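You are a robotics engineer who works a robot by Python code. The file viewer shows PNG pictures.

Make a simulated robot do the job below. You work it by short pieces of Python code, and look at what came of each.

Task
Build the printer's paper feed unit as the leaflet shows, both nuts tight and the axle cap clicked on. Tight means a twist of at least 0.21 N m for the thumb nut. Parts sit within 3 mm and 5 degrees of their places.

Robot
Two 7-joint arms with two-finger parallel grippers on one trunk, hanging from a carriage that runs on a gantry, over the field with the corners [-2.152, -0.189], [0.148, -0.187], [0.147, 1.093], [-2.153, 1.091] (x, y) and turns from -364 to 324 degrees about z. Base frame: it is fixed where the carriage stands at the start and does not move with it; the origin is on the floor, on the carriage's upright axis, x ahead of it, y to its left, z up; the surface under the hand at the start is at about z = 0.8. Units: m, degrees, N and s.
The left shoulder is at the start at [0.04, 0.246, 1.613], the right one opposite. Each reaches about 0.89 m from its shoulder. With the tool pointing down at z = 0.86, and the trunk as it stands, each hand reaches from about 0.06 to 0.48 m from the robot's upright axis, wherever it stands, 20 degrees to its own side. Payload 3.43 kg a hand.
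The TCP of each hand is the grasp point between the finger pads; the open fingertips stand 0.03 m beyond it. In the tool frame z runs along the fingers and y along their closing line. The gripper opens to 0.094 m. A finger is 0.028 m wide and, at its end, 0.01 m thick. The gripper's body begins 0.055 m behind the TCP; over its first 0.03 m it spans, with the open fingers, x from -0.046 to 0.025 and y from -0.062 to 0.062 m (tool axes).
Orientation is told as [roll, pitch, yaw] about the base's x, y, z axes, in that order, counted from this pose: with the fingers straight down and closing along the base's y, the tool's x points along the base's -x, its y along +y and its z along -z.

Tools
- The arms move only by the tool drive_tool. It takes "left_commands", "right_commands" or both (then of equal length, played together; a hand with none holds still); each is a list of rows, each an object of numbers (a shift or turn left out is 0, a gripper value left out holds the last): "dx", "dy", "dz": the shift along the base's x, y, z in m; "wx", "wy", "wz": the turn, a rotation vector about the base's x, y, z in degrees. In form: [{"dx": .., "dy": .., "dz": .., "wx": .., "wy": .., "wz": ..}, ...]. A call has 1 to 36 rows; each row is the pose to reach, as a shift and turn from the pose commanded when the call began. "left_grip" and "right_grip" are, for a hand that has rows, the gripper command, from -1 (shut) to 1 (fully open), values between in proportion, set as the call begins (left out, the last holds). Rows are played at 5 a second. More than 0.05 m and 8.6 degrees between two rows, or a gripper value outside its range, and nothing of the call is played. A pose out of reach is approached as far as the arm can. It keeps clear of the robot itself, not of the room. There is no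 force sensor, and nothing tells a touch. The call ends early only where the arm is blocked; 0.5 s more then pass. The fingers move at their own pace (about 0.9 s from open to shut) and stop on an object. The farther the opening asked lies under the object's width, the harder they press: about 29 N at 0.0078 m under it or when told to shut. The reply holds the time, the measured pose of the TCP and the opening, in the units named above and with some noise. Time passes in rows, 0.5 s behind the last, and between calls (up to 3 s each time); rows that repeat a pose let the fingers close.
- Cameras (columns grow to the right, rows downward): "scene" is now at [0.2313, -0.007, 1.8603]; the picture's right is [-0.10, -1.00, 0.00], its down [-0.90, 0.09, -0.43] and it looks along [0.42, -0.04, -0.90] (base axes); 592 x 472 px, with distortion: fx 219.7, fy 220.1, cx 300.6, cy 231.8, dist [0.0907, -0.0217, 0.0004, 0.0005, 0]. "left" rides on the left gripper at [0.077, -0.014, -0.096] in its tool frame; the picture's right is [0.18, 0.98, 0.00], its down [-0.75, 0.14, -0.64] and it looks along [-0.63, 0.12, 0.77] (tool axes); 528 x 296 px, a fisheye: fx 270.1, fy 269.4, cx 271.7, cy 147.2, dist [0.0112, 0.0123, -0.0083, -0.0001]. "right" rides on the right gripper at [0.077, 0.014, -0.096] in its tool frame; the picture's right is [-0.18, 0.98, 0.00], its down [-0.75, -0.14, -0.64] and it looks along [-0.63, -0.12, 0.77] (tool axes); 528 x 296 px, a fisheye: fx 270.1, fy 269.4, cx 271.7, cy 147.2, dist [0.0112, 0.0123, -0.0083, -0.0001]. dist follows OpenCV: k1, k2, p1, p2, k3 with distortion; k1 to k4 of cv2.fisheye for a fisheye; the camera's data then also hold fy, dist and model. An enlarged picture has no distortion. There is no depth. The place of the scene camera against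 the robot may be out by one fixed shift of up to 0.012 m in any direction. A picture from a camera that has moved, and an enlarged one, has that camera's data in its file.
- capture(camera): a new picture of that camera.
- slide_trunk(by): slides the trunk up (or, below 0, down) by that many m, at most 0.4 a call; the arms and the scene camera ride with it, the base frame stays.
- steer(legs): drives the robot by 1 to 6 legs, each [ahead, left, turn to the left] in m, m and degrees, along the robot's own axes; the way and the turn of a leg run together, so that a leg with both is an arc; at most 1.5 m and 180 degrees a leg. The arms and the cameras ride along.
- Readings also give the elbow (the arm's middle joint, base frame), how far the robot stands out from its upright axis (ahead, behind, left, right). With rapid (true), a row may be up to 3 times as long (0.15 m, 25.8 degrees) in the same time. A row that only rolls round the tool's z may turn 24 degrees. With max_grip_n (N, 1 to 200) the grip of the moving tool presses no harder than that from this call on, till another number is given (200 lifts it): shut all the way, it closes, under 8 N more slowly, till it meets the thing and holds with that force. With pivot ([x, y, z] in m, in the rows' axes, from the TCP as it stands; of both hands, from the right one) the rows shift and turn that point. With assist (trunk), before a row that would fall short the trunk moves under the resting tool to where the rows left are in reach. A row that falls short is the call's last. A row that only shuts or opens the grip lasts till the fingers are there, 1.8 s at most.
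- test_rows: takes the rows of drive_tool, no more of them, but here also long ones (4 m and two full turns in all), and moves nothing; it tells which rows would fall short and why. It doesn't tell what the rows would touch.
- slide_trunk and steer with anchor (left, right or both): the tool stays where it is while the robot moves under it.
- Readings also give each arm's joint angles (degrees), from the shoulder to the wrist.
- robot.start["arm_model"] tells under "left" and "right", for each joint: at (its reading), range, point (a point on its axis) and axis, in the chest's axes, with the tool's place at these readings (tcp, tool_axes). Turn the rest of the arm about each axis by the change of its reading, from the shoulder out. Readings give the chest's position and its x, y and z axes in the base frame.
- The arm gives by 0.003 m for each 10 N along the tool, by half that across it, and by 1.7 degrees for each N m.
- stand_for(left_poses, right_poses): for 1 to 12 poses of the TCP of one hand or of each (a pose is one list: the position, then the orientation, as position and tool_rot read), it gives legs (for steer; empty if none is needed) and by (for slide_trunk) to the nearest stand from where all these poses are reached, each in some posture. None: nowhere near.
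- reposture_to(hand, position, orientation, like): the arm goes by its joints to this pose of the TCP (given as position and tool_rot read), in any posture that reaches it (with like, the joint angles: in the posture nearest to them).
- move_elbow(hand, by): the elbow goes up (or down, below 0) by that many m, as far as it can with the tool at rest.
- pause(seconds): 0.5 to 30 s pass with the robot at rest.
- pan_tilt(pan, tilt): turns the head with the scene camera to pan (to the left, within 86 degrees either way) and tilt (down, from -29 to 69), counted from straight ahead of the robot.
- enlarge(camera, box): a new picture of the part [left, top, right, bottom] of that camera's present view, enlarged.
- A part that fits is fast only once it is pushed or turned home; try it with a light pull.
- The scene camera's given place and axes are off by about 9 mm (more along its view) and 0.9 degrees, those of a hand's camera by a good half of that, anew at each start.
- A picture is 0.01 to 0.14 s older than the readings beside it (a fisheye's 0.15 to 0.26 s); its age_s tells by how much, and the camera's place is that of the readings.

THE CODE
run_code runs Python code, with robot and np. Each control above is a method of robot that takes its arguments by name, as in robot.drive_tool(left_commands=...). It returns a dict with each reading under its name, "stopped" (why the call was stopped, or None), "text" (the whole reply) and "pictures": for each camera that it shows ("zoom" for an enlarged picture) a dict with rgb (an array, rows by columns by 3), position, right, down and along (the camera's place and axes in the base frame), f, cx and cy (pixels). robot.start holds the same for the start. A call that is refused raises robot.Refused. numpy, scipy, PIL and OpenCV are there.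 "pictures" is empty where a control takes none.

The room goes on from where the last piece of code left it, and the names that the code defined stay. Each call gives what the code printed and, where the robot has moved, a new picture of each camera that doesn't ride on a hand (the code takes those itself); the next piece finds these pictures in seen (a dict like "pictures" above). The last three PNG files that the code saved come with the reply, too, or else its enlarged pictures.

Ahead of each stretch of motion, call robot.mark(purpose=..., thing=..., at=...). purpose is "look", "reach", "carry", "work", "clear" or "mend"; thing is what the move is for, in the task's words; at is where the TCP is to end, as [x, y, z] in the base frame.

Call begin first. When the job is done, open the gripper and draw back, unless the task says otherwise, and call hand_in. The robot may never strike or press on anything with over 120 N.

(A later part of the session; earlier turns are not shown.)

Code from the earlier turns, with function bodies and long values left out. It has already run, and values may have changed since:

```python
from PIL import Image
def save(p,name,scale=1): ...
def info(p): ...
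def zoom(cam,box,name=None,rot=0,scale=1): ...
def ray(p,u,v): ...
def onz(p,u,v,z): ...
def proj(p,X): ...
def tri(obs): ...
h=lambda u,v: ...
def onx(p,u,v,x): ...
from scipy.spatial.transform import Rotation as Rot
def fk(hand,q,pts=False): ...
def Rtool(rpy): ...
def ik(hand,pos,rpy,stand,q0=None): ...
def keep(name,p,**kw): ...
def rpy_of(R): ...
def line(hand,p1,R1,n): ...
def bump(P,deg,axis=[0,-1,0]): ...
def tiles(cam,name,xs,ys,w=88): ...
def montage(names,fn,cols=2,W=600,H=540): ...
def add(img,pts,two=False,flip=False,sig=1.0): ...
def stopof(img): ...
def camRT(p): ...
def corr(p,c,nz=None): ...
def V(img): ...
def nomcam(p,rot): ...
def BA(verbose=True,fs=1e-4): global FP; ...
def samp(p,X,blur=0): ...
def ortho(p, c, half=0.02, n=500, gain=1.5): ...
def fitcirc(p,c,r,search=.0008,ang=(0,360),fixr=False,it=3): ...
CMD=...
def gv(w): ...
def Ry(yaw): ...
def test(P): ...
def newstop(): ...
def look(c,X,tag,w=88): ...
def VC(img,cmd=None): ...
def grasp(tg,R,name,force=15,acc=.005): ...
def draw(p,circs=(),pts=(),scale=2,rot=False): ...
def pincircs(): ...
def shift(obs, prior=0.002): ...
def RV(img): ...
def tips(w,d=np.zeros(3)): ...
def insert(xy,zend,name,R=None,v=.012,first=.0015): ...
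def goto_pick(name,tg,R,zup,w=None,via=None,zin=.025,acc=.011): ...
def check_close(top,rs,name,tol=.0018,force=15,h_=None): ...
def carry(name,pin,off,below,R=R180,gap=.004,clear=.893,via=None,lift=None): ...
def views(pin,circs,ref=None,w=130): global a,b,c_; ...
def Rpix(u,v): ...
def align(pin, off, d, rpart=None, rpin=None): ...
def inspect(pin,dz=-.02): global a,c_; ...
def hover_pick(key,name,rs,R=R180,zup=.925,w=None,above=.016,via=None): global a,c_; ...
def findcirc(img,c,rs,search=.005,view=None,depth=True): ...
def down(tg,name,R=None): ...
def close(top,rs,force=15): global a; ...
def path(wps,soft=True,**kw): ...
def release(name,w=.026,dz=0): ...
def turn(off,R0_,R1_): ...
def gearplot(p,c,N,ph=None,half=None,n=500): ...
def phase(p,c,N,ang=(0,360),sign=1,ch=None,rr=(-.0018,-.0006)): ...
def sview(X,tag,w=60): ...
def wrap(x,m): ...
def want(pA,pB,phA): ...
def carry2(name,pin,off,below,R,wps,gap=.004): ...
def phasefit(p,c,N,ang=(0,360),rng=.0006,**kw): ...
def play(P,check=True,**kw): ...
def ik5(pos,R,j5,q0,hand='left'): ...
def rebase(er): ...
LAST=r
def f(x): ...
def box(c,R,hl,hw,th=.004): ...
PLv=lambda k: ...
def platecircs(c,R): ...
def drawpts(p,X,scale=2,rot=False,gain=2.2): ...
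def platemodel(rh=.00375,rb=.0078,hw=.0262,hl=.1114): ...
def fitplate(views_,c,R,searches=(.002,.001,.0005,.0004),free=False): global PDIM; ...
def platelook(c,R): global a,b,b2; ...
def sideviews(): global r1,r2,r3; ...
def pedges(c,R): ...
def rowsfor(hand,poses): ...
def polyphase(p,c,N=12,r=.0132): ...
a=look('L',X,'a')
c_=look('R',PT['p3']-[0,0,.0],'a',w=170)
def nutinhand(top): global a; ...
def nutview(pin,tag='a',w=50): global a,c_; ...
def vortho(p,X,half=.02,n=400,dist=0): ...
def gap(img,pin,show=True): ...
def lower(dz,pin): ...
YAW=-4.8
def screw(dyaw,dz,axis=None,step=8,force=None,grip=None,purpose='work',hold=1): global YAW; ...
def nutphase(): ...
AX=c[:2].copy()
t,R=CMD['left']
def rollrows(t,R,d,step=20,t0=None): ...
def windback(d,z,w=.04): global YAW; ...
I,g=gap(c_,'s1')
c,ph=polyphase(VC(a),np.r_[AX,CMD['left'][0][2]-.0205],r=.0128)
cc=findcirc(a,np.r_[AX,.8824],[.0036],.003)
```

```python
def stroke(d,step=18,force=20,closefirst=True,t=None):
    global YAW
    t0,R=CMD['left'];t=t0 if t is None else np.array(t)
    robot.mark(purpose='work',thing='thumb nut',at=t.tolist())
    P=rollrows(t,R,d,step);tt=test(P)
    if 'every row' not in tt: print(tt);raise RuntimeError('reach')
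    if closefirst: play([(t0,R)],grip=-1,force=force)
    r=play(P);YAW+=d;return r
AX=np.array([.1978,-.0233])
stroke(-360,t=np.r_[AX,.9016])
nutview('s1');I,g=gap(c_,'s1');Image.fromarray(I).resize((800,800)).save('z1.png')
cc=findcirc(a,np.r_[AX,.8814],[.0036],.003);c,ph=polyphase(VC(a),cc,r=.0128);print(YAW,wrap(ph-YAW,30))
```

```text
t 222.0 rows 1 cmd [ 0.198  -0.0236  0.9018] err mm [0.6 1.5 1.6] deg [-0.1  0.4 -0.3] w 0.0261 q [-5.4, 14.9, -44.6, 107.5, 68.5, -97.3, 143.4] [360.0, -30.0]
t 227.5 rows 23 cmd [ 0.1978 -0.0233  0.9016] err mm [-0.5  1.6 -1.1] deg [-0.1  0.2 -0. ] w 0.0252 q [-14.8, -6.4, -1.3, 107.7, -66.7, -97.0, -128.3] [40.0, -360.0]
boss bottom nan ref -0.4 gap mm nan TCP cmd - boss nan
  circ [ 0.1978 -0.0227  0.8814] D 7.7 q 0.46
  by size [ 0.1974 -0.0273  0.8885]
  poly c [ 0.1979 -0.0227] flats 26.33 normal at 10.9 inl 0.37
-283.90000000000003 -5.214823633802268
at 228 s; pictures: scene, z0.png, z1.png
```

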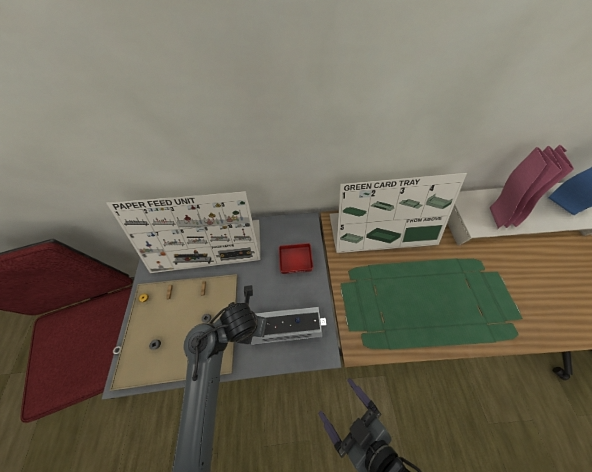

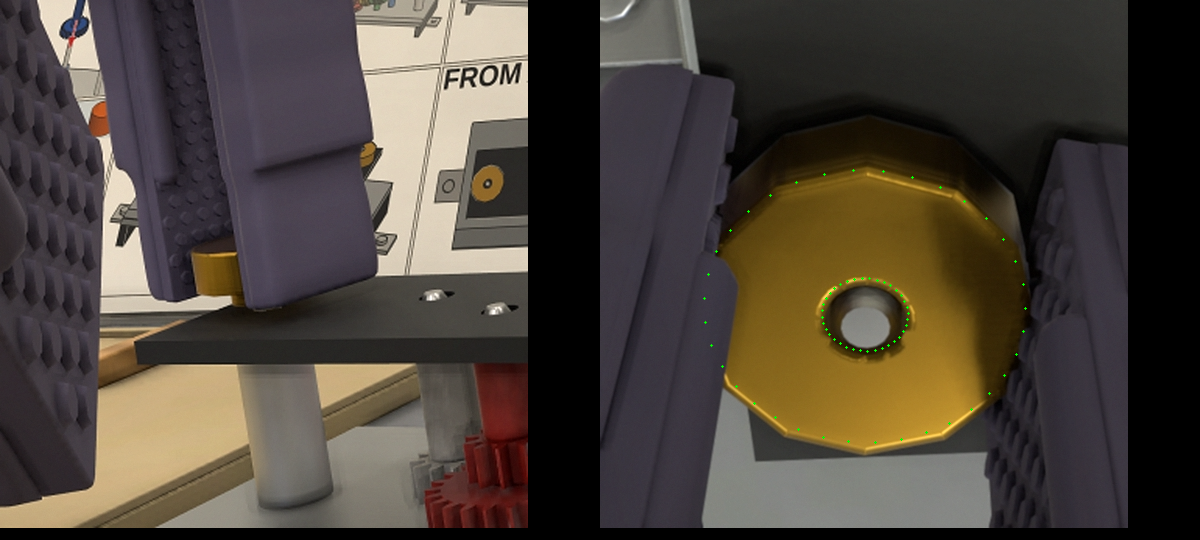

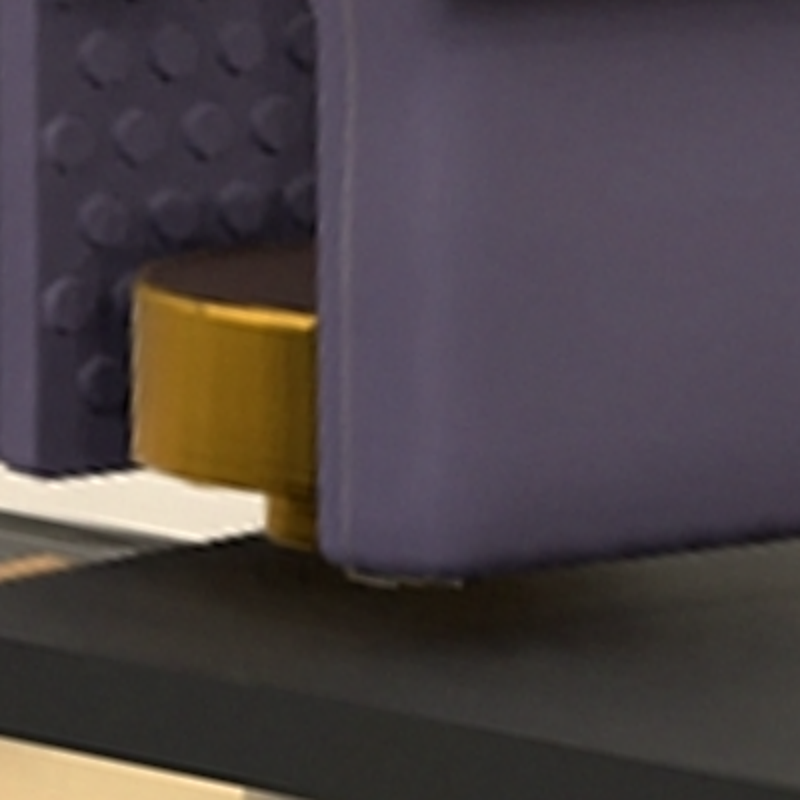

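```python
AX=np.array([.1978,-.0231])
windback(355,.9014)
nutview('s1');I0,g=gap(c_,'s1')
cc=findcirc(a,np.r_[AX,.8808],[.0036],.003);c,ph0=polyphase(VC(a),cc,r=.0128);print(YAW,wrap(ph0-YAW,30))
stroke(-390,t=np.r_[AX,.9008])
nutview('s1');I,g=gap(c_,'s1');Image.fromarray(np.hstack([I0,I])).resize((1400,700)).save('z1.png')
cc=findcirc(a,np.r_[AX,.8798],[.0036],.003);c,ph=polyphase(VC(a),cc,r=.0128);print(YAW,wrap(ph-YAW,30))
```

```text
t 233.3 rows 20 cmd [ 0.1978 -0.0231  0.9014] err mm [-1.3  1.2  0.6] deg [0.  0.3 0.4] w 0.0394 q [-4.5, 15.2, -45.9, 107.0, 71.3, -97.8, 137.3] [360.0, -40.0]
boss bottom nan ref -0.45 gap mm nan TCP cmd - boss nan
  circ [ 0.1972 -0.0227  0.8808] D 7.25 q 0.43
  by size [ 0.1972 -0.0232  0.8815]
  poly c [ 0.1974 -0.0228] flats 26.82 normal at 11.6 inl 0.52
71.09999999999997 0.4503611609245013
t 235.4 rows 1 cmd [ 0.1978 -0.0231  0.9014] err mm [-1.5  1.2  0.5] deg [-0.1  0.3 -0.1] w 0.0258 q [-4.6, 15.2, -45.7, 107.0, 71.1, -97.8, 136.8] [360.0, -40.0]
t 241.0 rows 24 cmd [ 0.1978 -0.0231  0.9008] err mm [ 0.6  1.4 -0.5] deg [ 0.1 -0.   0.2] w 0.0259 q [-14.1, -8.1, 0.5, 106.7, -71.2, -98.1, -160.6] [10.0, -360.0]
boss bottom 0.8651 ref -0.45 gap mm -1.13 TCP cmd - boss 35.23
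  circ [ 0.1979 -0.0229  0.8798] D 7.38 q 0.56
  by size [ 0.1967 -0.0242  0.8825]
  poly c [ 0.1978 -0.0228] flats 26.76 normal at 5.3 inl 0.47
-318.90000000000003 -5.777725170591054
at 241 s; pictures: scene, z0.png, z1.png
```

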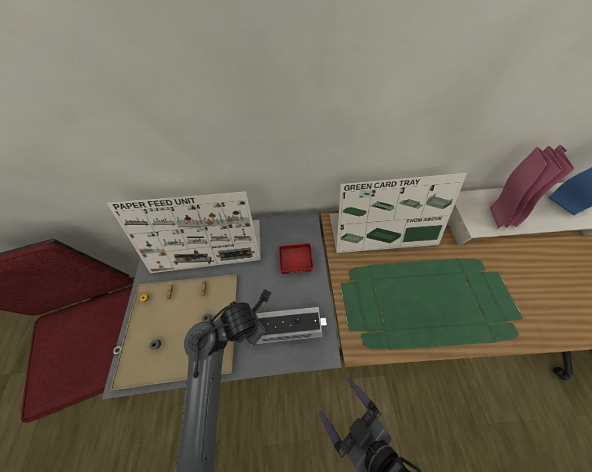

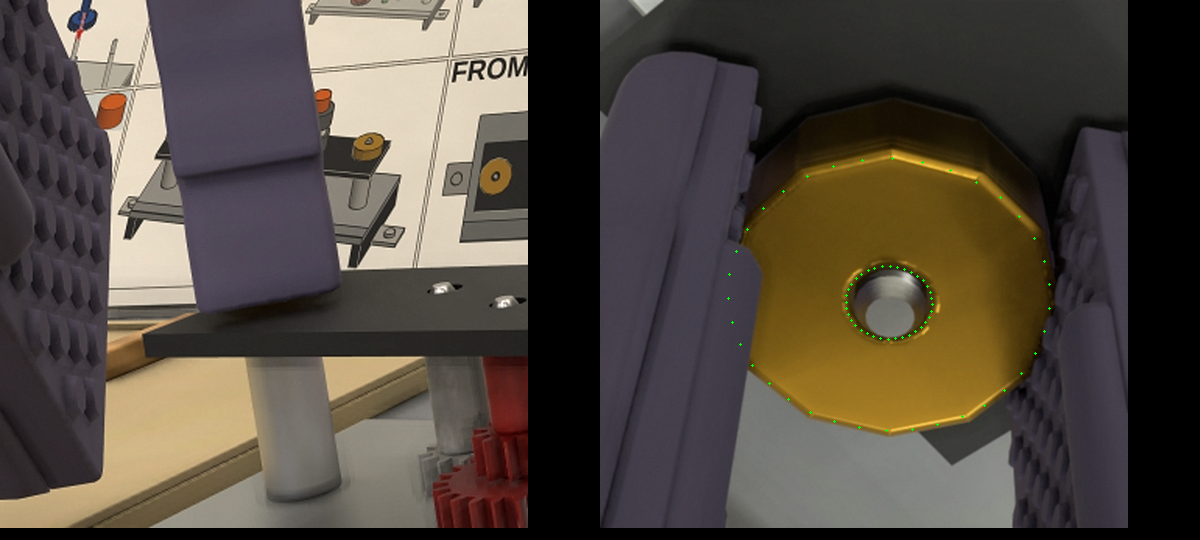

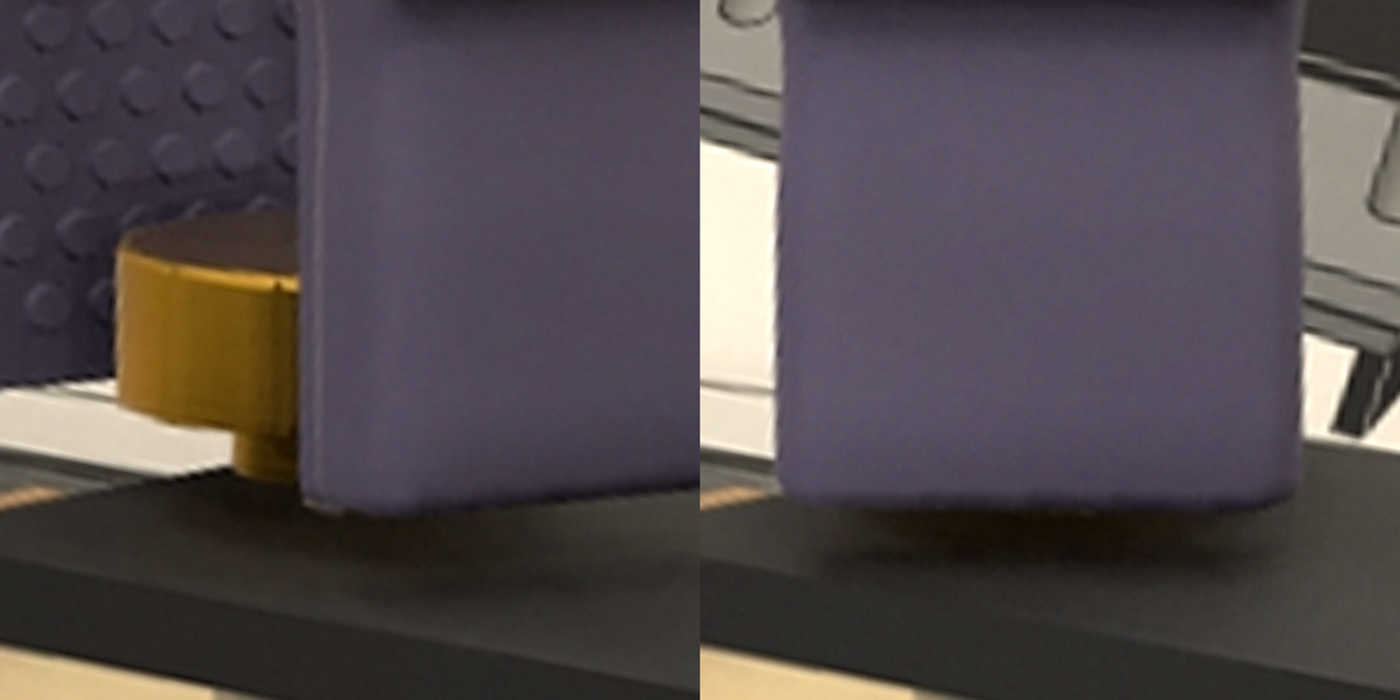

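```python
def yawerr(n=12):
    E=[];Q=[];Z=[]
    for i in range(n):
        r=robot.capture(camera='left');Rm=Rtool(r['left_tool_rot']);E.append(np.degrees(Rot.from_matrix(Rm@CMD['left'][1].T).as_rotvec()));Z.append((np.array(r['left_position'])-CMD['left'][0])*1000)
    print('rot err',np.mean(E,0).round(2),'sd',np.std(E,0).round(2),'pos err',np.mean(Z,0).round(2),'t',r['time'],'w',r['left_gripper_width']);return np.mean(E,0)
try: yawerr(6)
except Exception as e: print('err',e, robot.capture(camera='left').keys())
```

```text
err 'left_tool_rot' dict_keys(['stopped', 'text', 'taken', 'pictures'])
at 241 s; pictures: none, as the robot has not moved
```

```python
def camrot(p):
    M=np.c_[p['right'],p['down'],p['along']];U,_,Vt=np.linalg.svd(M);return U@Vt
p=robot.capture(camera='left')['pictures']['left'];print({k:v for k,v in p.items() if k!='rgb'})
CAM0=Rtool(LAST['left_tool_rot']).T@camrot(p);print(CAM0)
def yawerr(n=6):
    E=[]
    for i in range(n):
        p=robot.capture(camera='left')['pictures']['left'];E.append(np.degrees(Rot.from_matrix(camrot(p)@CAM0.T@CMD['left'][1].T).as_rotvec()))
    print('rot err',np.mean(E,0).round(2),'sd',np.std(E,0).round(2));return np.mean(E,0)
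yawerr();print(LAST['text'])
```

```text
{'position': array([ 0.1488, -0.0825,  0.9969]), 'right': array([-0.7865,  0.6177,  0.0019]), 'down': array([0.4741, 0.6017, 0.6427]), 'along': array([ 0.3958,  0.5064, -0.7661]), 'f': 270.1, 'cx': 271.7, 'cy': 147.2, 'fy': 269.4, 'dist': array([ 0.0112,  0.0123, -0.0083, -0.0001]), 'model': 'fisheye', 'age_s': 0.217}
[[ 0.1832 -0.7545 -0.6302]
 [ 0.9831  0.1403  0.1178]
 [-0.0005 -0.6412  0.7674]]
rot err [ 0.14 -0.01  0.2 ] sd [0. 0. 0.]
time: 241.0
left_position: [0.1984, -0.0217, 0.9003]
left_tool_rot: [0.1, -0.1, 41.3]
left_gripper_width: 0.0259
left_joint angles: [-14.1, -8.1, 0.5, 106.7, -71.2, -98.1, -160.6]
left_elbow: [0.2574, 0.295, 1.099]
right_position: [-0.0397, 0.1875, 0.9431]
right_tool_rot: [0.3, -46.9, -55.8]
right_gripper_width: 0.0941
right_joint angles: [-53.2, 40.3, -49.2, 125.9, 31.7, -11.8, -6.9]
right_elbow: [-0.3895, 0.4423, 1.2526]
left joints allow a turn about the tool's z of: [10.0, -360.0]
trunk travel left (down, up): [-0.585, 0.196]
robot x, y, heading: [0.0617, 0.282, -89.6]
stands out: [0.388, 0.246, 0.311, 0.528]
chest position: [0.0582, 0.2783, 1.4322]
chest axes: [[0.0085, -1.0, 0.0], [1.0, 0.0085, -0.0001], [0.0001, 0.0, 1.0]]
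head pan, tilt: [-5.6, 64.8]
at 241 s; pictures: none, as the robot has not moved
```

```python
AX=np.array([.1977,-.0229])
windback(384.2,.9012)
nutview('s1');I0,g=gap(c_,'s1');yawerr(1)
cc=findcirc(a,np.r_[AX,.8798],[.0036],.003);c,ph0=polyphase(VC(a),cc,r=.0128);print(YAW,wrap(ph0-YAW,30))
stroke(-270,step=12,t=np.r_[AX,.9008])
nutview('s1');I,g=gap(c_,'s1');Image.fromarray(np.hstack([I0,I])).resize((1400,700)).save('z1.png');yawerr(1)
cc=findcirc(a,np.r_[AX,.8792],[.0036],.003);c,ph=polyphase(VC(a),cc,r=.0128);print(YAW,wrap(ph-YAW,30))
```

```text
t 247.1 rows 22 cmd [ 0.1977 -0.0229  0.9012] err mm [1.  2.2 1.6] deg [0.1 0.4 0.1] w 0.0397 q [-5.7, 14.9, -44.3, 107.5, 67.8, -97.4, 133.3] [360.0, -40.0]
boss bottom nan ref -0.35 gap mm nan TCP cmd - boss nan
rot err [0.27 0.34 0.2 ] sd [0. 0. 0.]
  circ [ 0.1969 -0.0233  0.8798] D 7.25 q 0.5
  by size [ 0.1968 -0.0238  0.8805]
  poly c [ 0.197  -0.0233] flats 26.84 normal at 7.8 inl 0.47
65.29999999999995 2.4969555901627842
t 248.5 rows 1 cmd [ 0.1977 -0.0229  0.9012] err mm [0.6 2.5 1.5] deg [0.2 0.4 0.1] w 0.0275 q [-5.6, 14.9, -44.5, 107.5, 67.8, -97.4, 133.3] [360.0, -40.0]
t 253.8 rows 25 cmd [ 0.1977 -0.0229  0.9008] err mm [-1.5  3.1  0.4] deg [-0.1  0.4 -0.1] w 0.0274 q [-17.3, -0.5, -8.8, 110.4, -42.1, -94.3, -64.9] [100.0, -310.0]
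boss bottom 0.866 ref -0.45 gap mm -0.22 TCP cmd - boss 34.32
rot err [-0.03  0.42  0.06] sd [0. 0. 0.]
  circ [ 0.1977 -0.0229  0.8792] D 7.73 q 0.46
  by size [ 0.2023 -0.0243  0.8867]
  poly c [ 0.1976 -0.0231] flats 25.88 normal at 5.9 inl 0.4
-204.70000000000005 0.5612250866873012
at 254 s; pictures: scene, z0.png, z1.png
```

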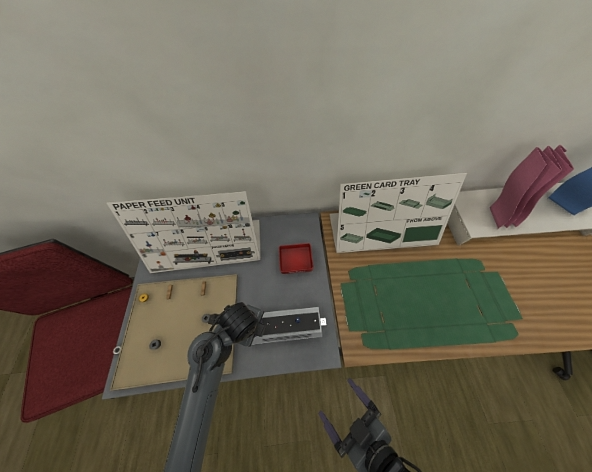

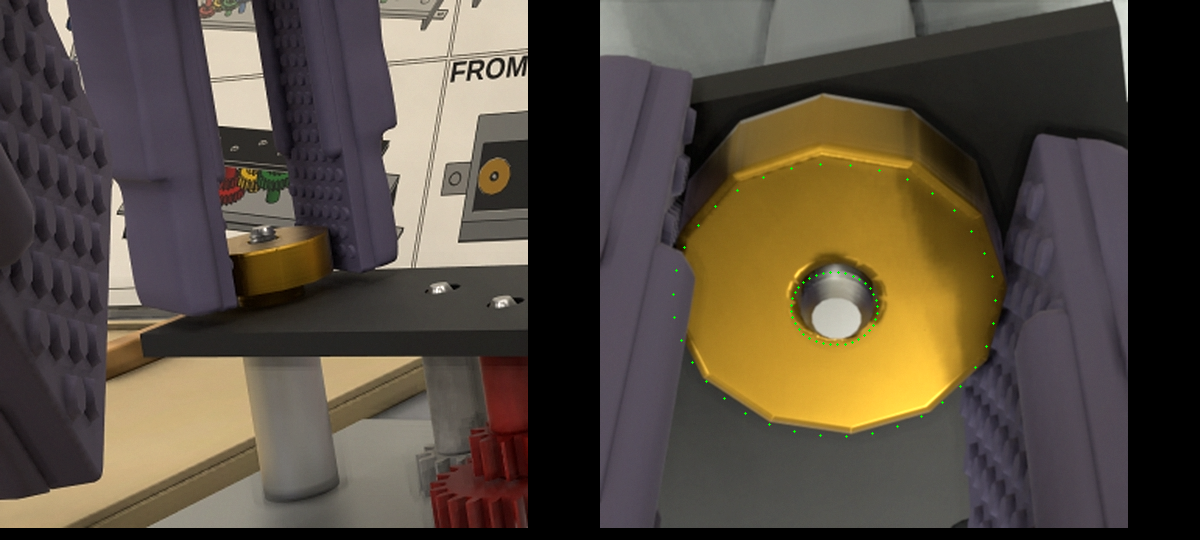

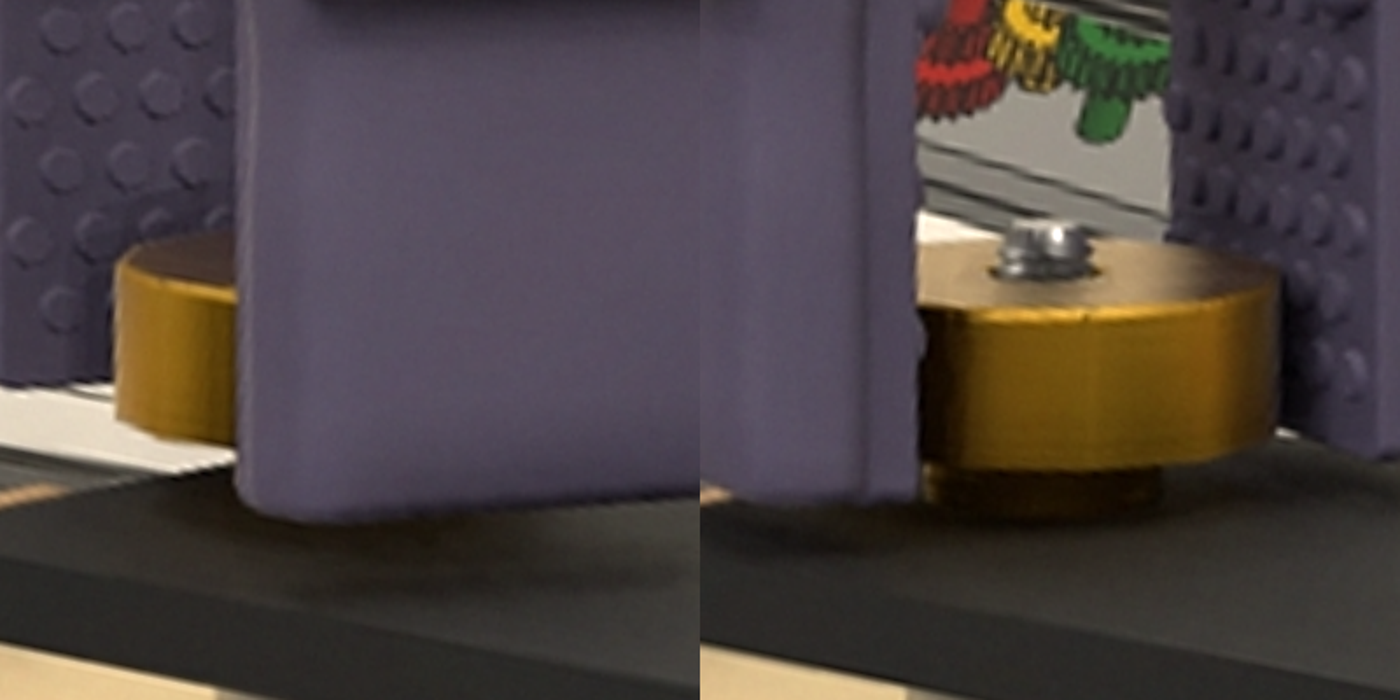

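```python
def state(pin,ztop=.8795):
    global c_,a
    nutview(pin);I,g=gap(c_,pin);e=yawerr(1)
    t=CMD['left'][0];cc=findcirc(a,np.r_[t[:2],ztop],[.0036],.003);c,ph=polyphase(VC(a),cc,r=.0131);print('YAW',round(YAW,1),'phase',round(ph,1),'rel',round(wrap(ph-YAW,30),1))
    Image.fromarray(I).resize((700,700)).save('z1.png');return ph
def nudge(d,step=5,force=None,wait=0):
    global YAW
    t,R=CMD['left'];n=int(np.ceil(abs(d)/step));P=[(t,R)]*wait+[(t,Rot.from_euler('z',d*(i+1)/n,degrees=True).as_matrix()@R) for i in range(n)]
    robot.mark(purpose='work',thing='thumb nut',at=t.tolist());r=play(P,force=force,grip=-1 if force else None);YAW+=d
nudge(-20,force=24,wait=2);state('s1')
```

```text
t 255.3 rows 6 cmd [ 0.1977 -0.0229  0.9008] err mm [-1.4  3.3  0.3] deg [-0.   0.3  0. ] w 0.0274 q [-16.6, -2.3, -6.4, 109.6, -50.4, -95.0, -79.4] [80.0, -330.0]
boss bottom 0.8661 ref -0.45 gap mm -0.12 TCP cmd - boss 34.22
rot err [0.06 0.24 0.11] sd [0. 0. 0.]
  circ [ 0.1975 -0.0229  0.8795] D 7.27 q 0.46
  by size [ 0.1981 -0.0233  0.8805]
  poly c [ 0.1973 -0.0231] flats 26.5 normal at 15.6 inl 0.44
YAW -224.7 phase 15.6 rel 0.3
at 255 s; pictures: scene, z0.png, z1.png
```

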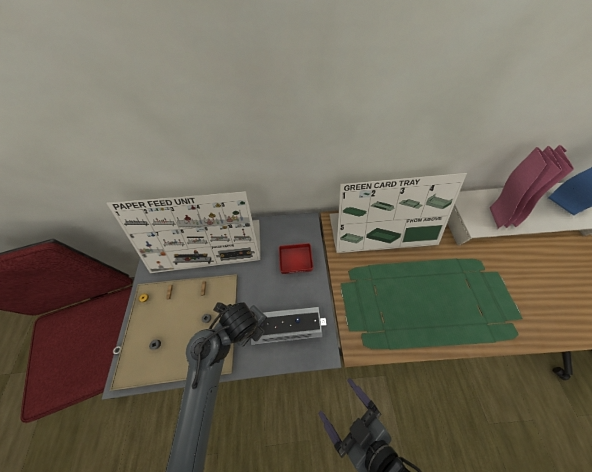

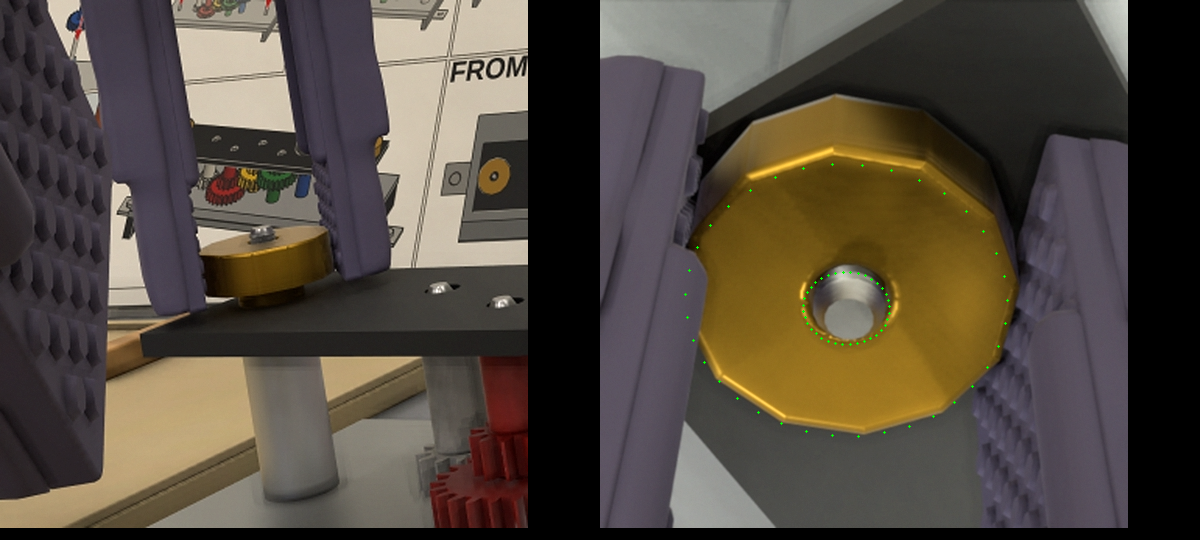

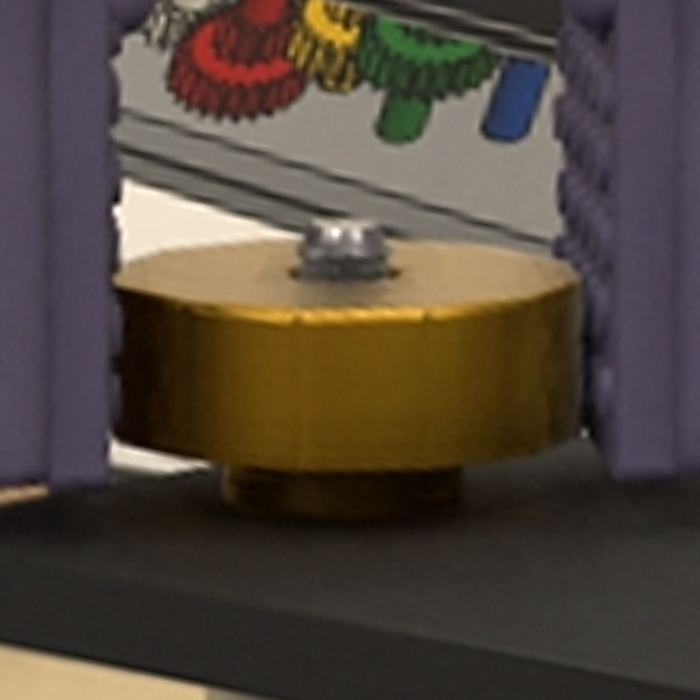

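```python
nudge(-50,step=7);state('s1')
```

```text
t 257.7 rows 8 cmd [ 0.1977 -0.0229  0.9008] err mm [-1.   3.4  0.2] deg [0.1 0.2 0.2] w 0.0274 q [-14.7, -6.7, -1.1, 107.4, -67.0, -97.2, -118.8] [30.0, -360.0]
boss bottom 0.8658 ref -0.45 gap mm -0.43 TCP cmd - boss 34.53
rot err [0.16 0.2  0.24] sd [0. 0. 0.]
  circ [ 0.1976 -0.0227  0.8795] D 7.28 q 0.43
  by size [ 0.1976 -0.0235  0.8807]
  poly c [ 0.1977 -0.0231] flats 26.17 normal at 25.8 inl 0.44
YAW -274.7 phase 25.8 rel 0.5
at 258 s; pictures: scene, z0.png, z1.png
```

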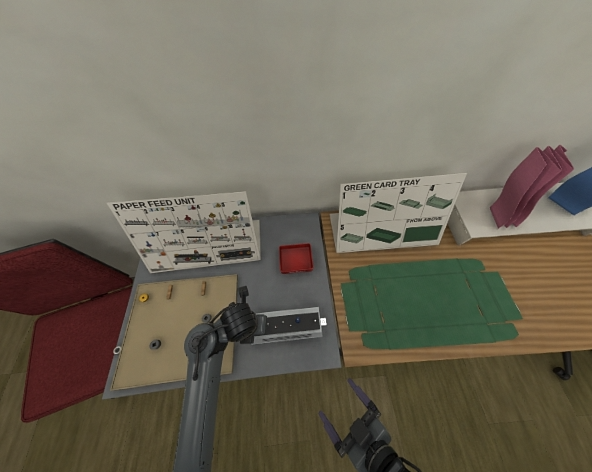

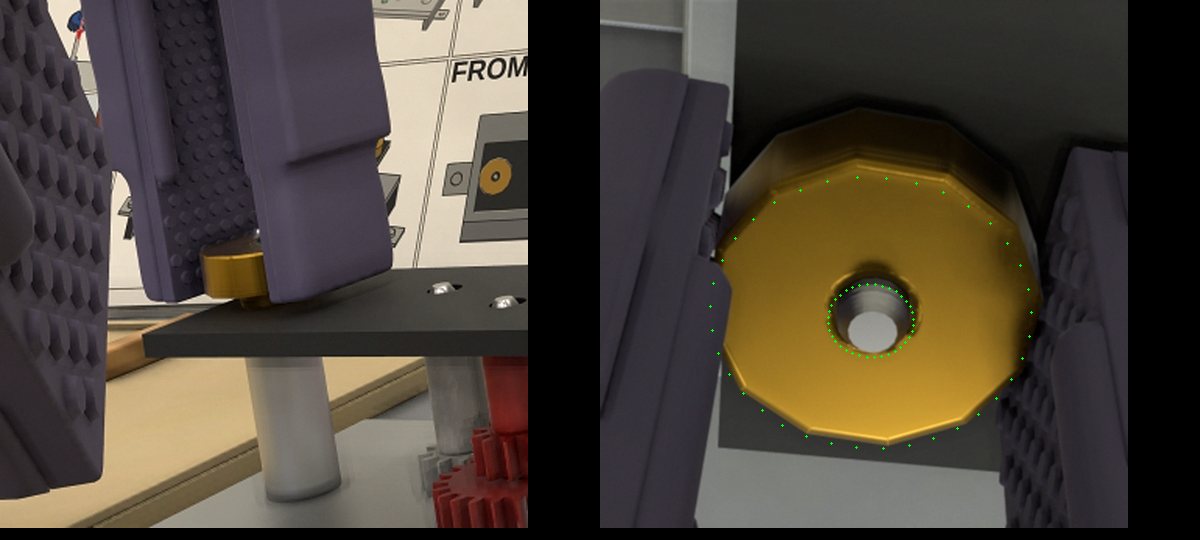

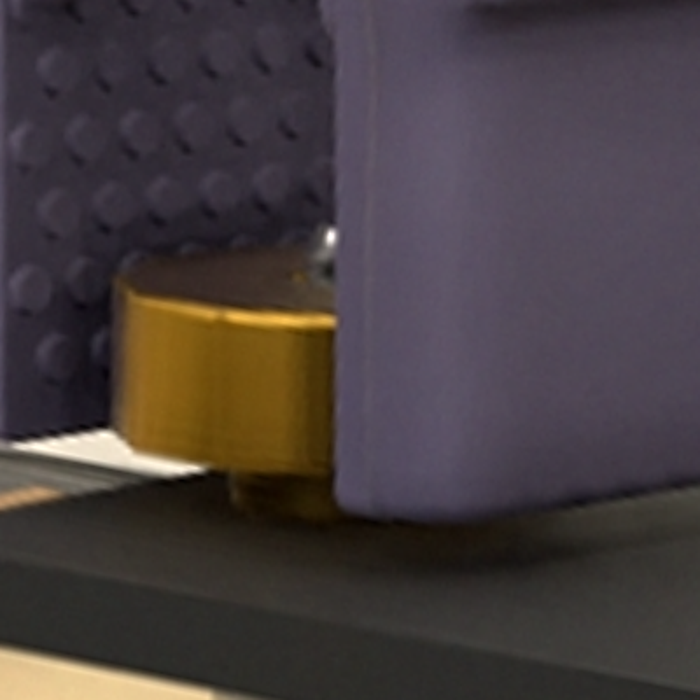

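```python
t,R=CMD['left']
for d in (-28,-34,-40,-45):
    n=5;print(d,test([(t,Rot.from_euler('z',d*(i+1)/n,degrees=True).as_matrix()@R) for i in range(n)])[:120])
nudge(-28,step=7);state('s1')
```

```text
-28 every row is in reach
-34 every row is in reach
-40 every row is in reach
-45 every row is in reach
t 259.0 rows 4 cmd [ 0.1977 -0.0229  0.9008] err mm [0.1 2.5 0.4] deg [0.3 0.1 0.3] w 0.0274 q [-14.4, -7.1, -0.5, 107.0, -68.8, -97.4, -145.5] [30.0, -360.0]
boss bottom 0.8652 ref -0.55 gap mm -0.93 TCP cmd - boss 35.03
rot err [0.14 0.08 0.33] sd [0. 0. 0.]
  circ [ 0.1974 -0.0231  0.8795] D 7.59 q 0.62
  by size [ 0.196  -0.0264  0.8851]
  poly c [ 0.1974 -0.0233] flats 26.7 normal at 27.9 inl 0.43
YAW -302.7 phase 27.9 rel 0.6
at 259 s; pictures: scene, z0.png, z1.png
```

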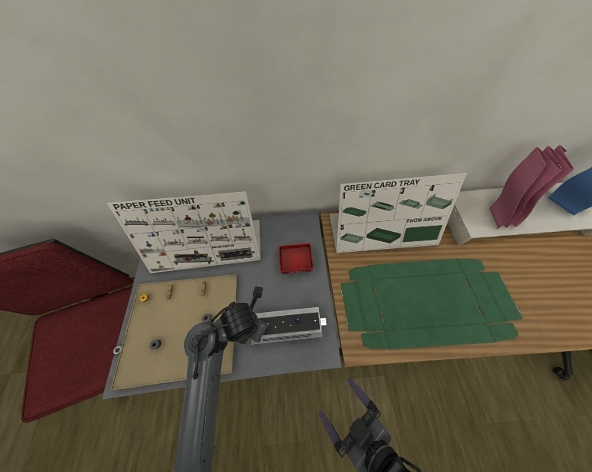

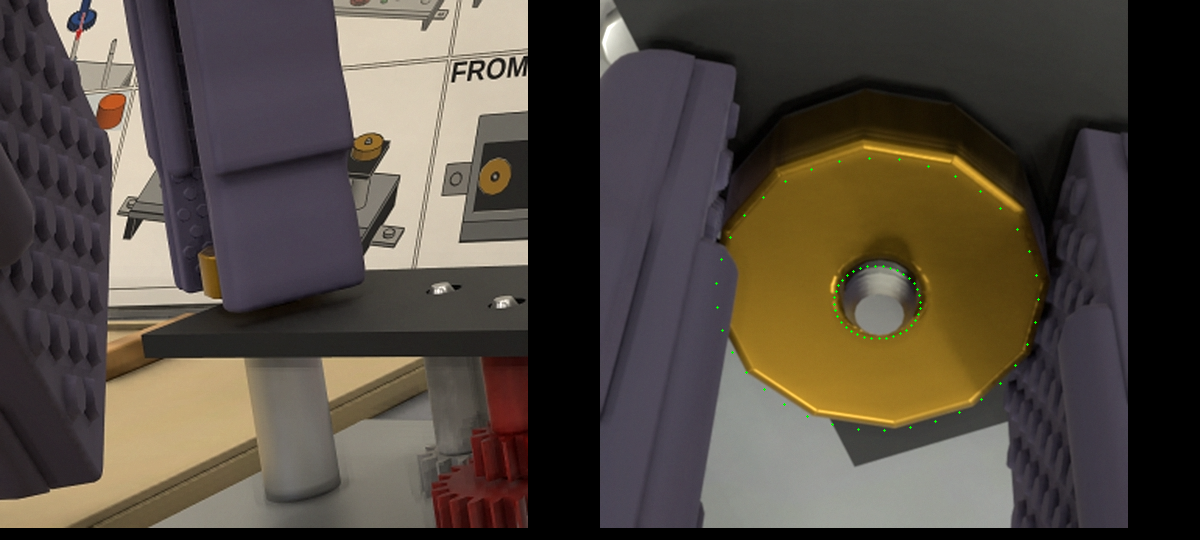

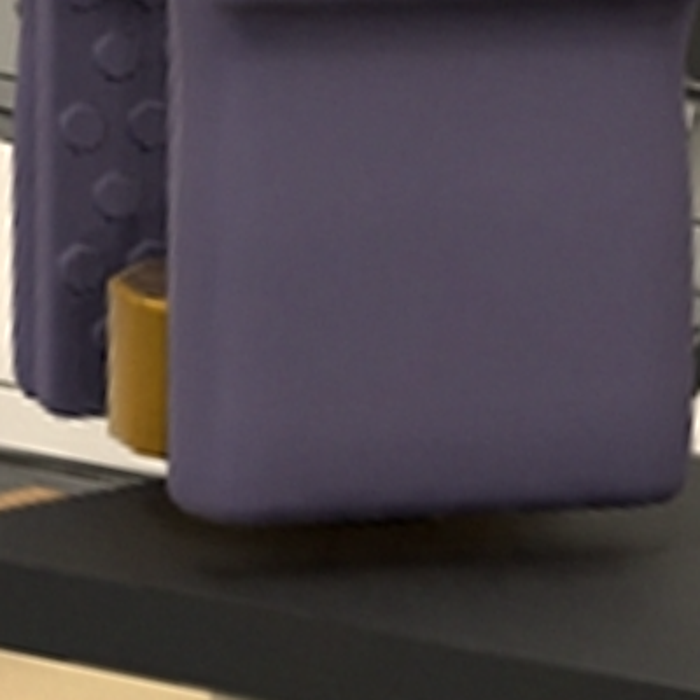

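```python
t,R=CMD['left']
for d in (-22,-28,-34):
    n=5;print(d,test([(t,Rot.from_euler('z',d*(i+1)/n,degrees=True).as_matrix()@R) for i in range(n)])[:120])
nudge(-22,step=6);state('s1')
```

```text
-22 every row is in reach
-28 every row is in reach
-34 every row is in reach
t 260.6 rows 4 cmd [ 0.1977 -0.0229  0.9008] err mm [1.4 1.4 0.7] deg [-0.1  0.  -0.1] w 0.0263 q [-14.3, -7.6, -0.2, 107.1, -69.9, -97.8, -167.3] [10.0, -360.0]
boss bottom 0.8648 ref -0.45 gap mm -1.43 TCP cmd - boss 35.53
rot err [ 0.06 -0.02 -0.12] sd [0. 0. 0.]
  circ [ 0.1976 -0.0232  0.8795] D 7.11 q 0.42
  by size [ 0.1983 -0.0226  0.8781]
  poly c [ 0.197  -0.0235] flats 26.43 normal at 19.7 inl 0.38
YAW -324.7 phase 19.7 rel 14.4
at 261 s; pictures: scene, z0.png, z1.png
```

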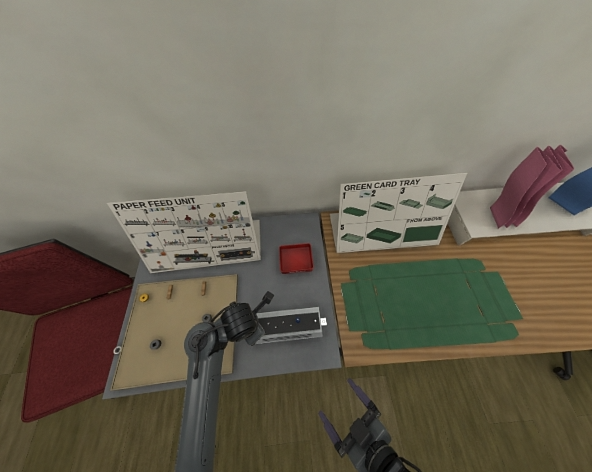

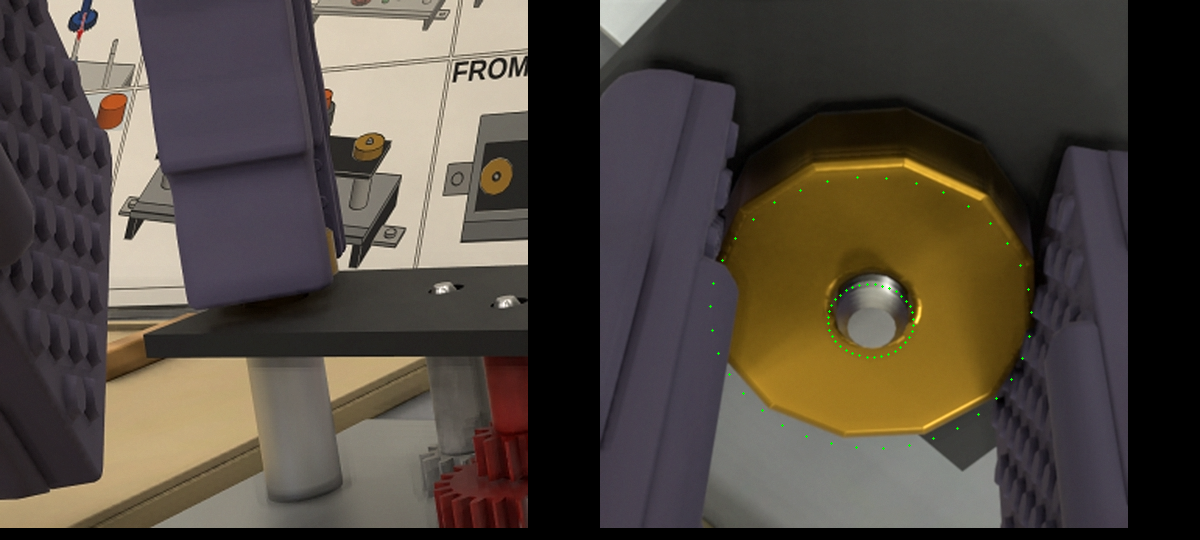

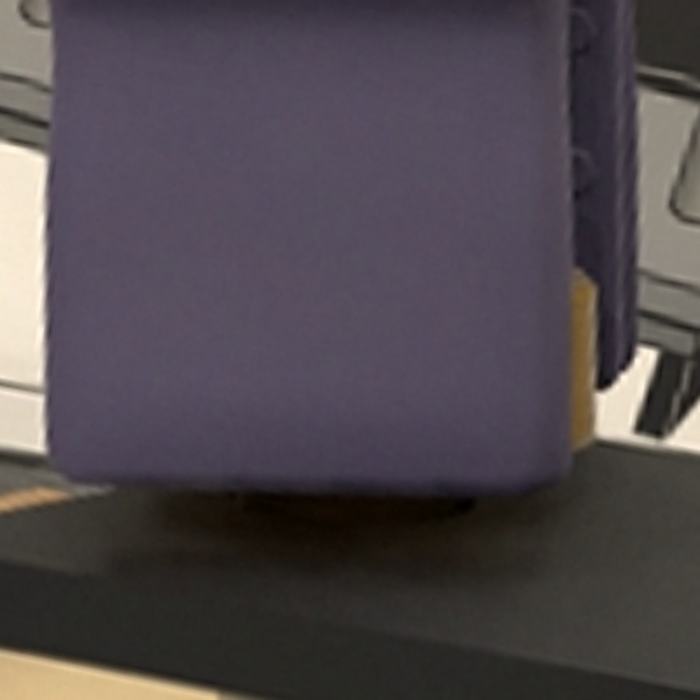

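```python
def snug(ph,pin,back=30,d=-26,z=None):
    global YAW
    t,R=CMD['left'];b=(ph-YAW)%30+back;z=t[2] if z is None else z;tg=np.r_[AX,z]
    robot.mark(purpose='work',thing='thumb nut',at=tg.tolist())
    play([(t,R)],grip=gv(.036),quiet=True)
    n=int(np.ceil(b/8));play([(tg,Rot.from_euler('z',b*(i+1)/n,degrees=True).as_matrix()@R) for i in range(n)]);YAW+=b
    p0=state(pin)
    play([CMD['left']],grip=-1,force=200)
    nudge(d,step=6);p1=state(pin);print('nut turned',wrap(p1-p0,30))
AX=np.array([.1974,-.0231])
snug(19.7,'s1',back=30)
```

```text
t 263.7 rows 6 cmd [ 0.1974 -0.0231  0.9008] err mm [-0.6  1.9  1.2] deg [ 0.2 -0.   0.4] w 0.0354 q [-16.2, -3.4, -5.3, 109.2, -53.0, -95.8, -133.5] [50.0, -360.0]
boss bottom 0.8658 ref -0.55 gap mm -0.33 TCP cmd - boss 34.43
rot err [0.34 0.   0.36] sd [0. 0. 0.]
  circ [ 0.1974 -0.0237  0.8795] D 7.48 q 0.56
  by size [ 0.1973 -0.0263  0.8837]
  poly c [ 0.1976 -0.0239] flats 26.44 normal at 20.2 inl 0.63
YAW -280.3 phase 20.2 rel 0.5
t 264.4 rows 1 cmd [ 0.1974 -0.0231  0.9008] err mm [-0.7  1.7  1.2] deg [-0.1  0.  -0. ] w 0.0262 q [-16.2, -3.0, -5.6, 109.3, -53.1, -95.4, -133.2] [50.0, -360.0]
t 265.7 rows 5 cmd [ 0.1974 -0.0231  0.9008] err mm [-0.9  1.6  1.2] deg [-0.2  0.1  0.6] w 0.0251 q [-15.1, -5.4, -2.5, 108.0, -63.5, -96.5, -151.8] [20.0, -360.0]
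boss bottom 0.8647 ref -0.45 gap mm -1.53 TCP cmd - boss 35.63
rot err [-0.17  0.16  0.66] sd [0. 0. 0.]
  circ [ 0.1978 -0.0226  0.8795] D 7.16 q 0.49
  by size [ 0.198  -0.0222  0.8788]
  poly c [ 0.1976 -0.0228] flats 25.84 normal at 0.5 inl 0.4
YAW -306.3 phase 0.5 rel 6.8
nut turned 10.321710488272299
at 266 s; pictures: scene, z0.png, z1.png
```

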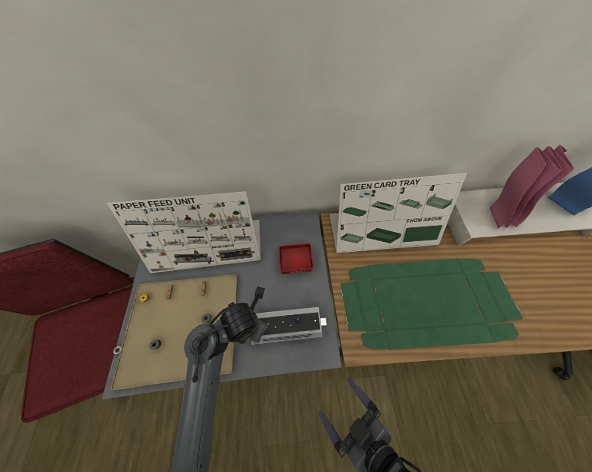

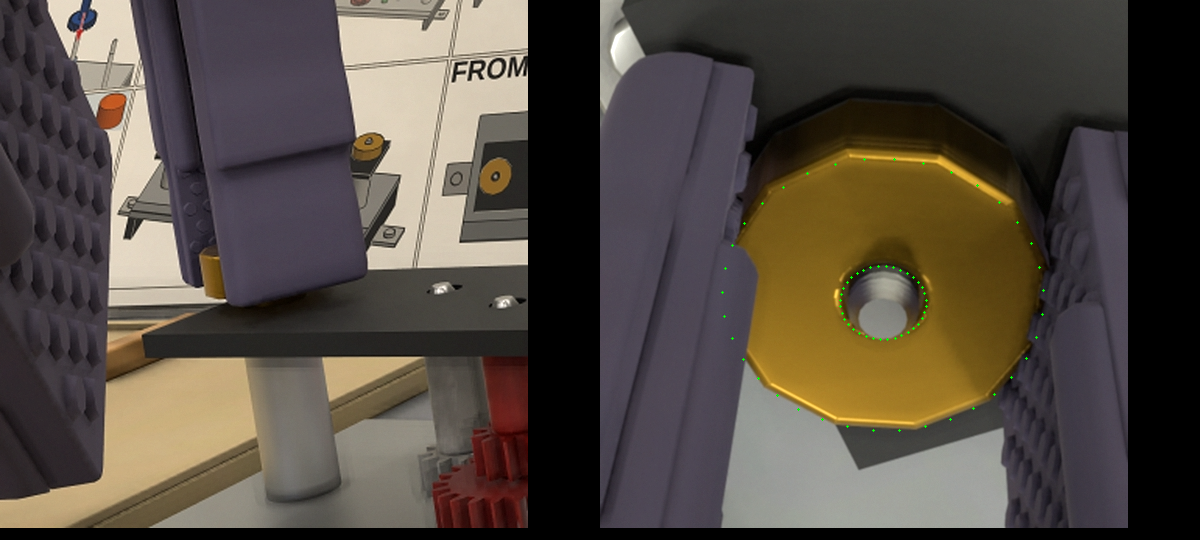

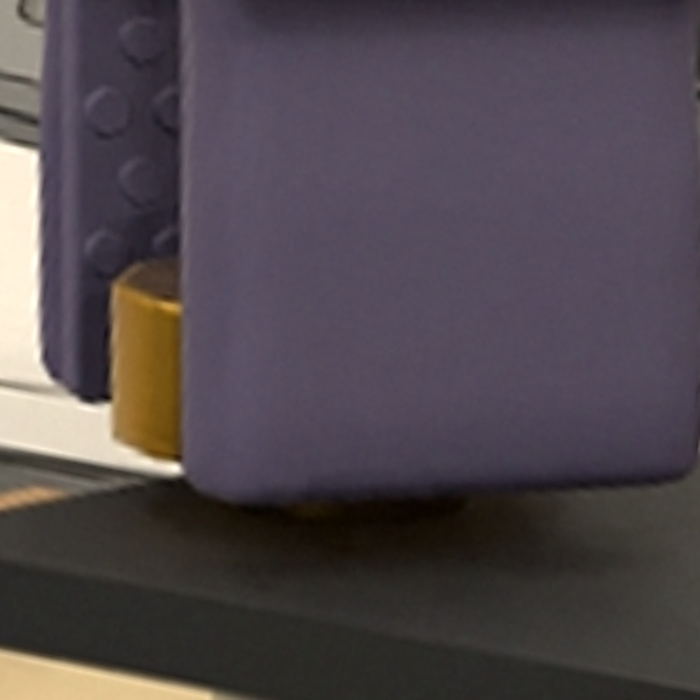

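```python
nudge(-18,step=5);state('s1')
```

```text
t 266.9 rows 4 cmd [ 0.1974 -0.0231  0.9008] err mm [-0.5  1.8  1.2] deg [0.1 0.2 0.9] w 0.0255 q [-14.2, -8.0, 0.4, 107.0, -70.3, -98.0, -166.0] [10.0, -360.0]
boss bottom 0.8651 ref -0.4 gap mm -1.18 TCP cmd - boss 35.28
rot err [0.16 0.06 0.92] sd [0. 0. 0.]
  circ [ 0.1976 -0.023   0.8795] D 7.15 q 0.5
  by size [ 0.198  -0.0227  0.8787]
  poly c [ 0.1971 -0.0235] flats 26.46 normal at 16.7 inl 0.38
YAW -324.3 phase 16.7 rel 11.0
at 267 s; pictures: scene, z0.png, z1.png
```

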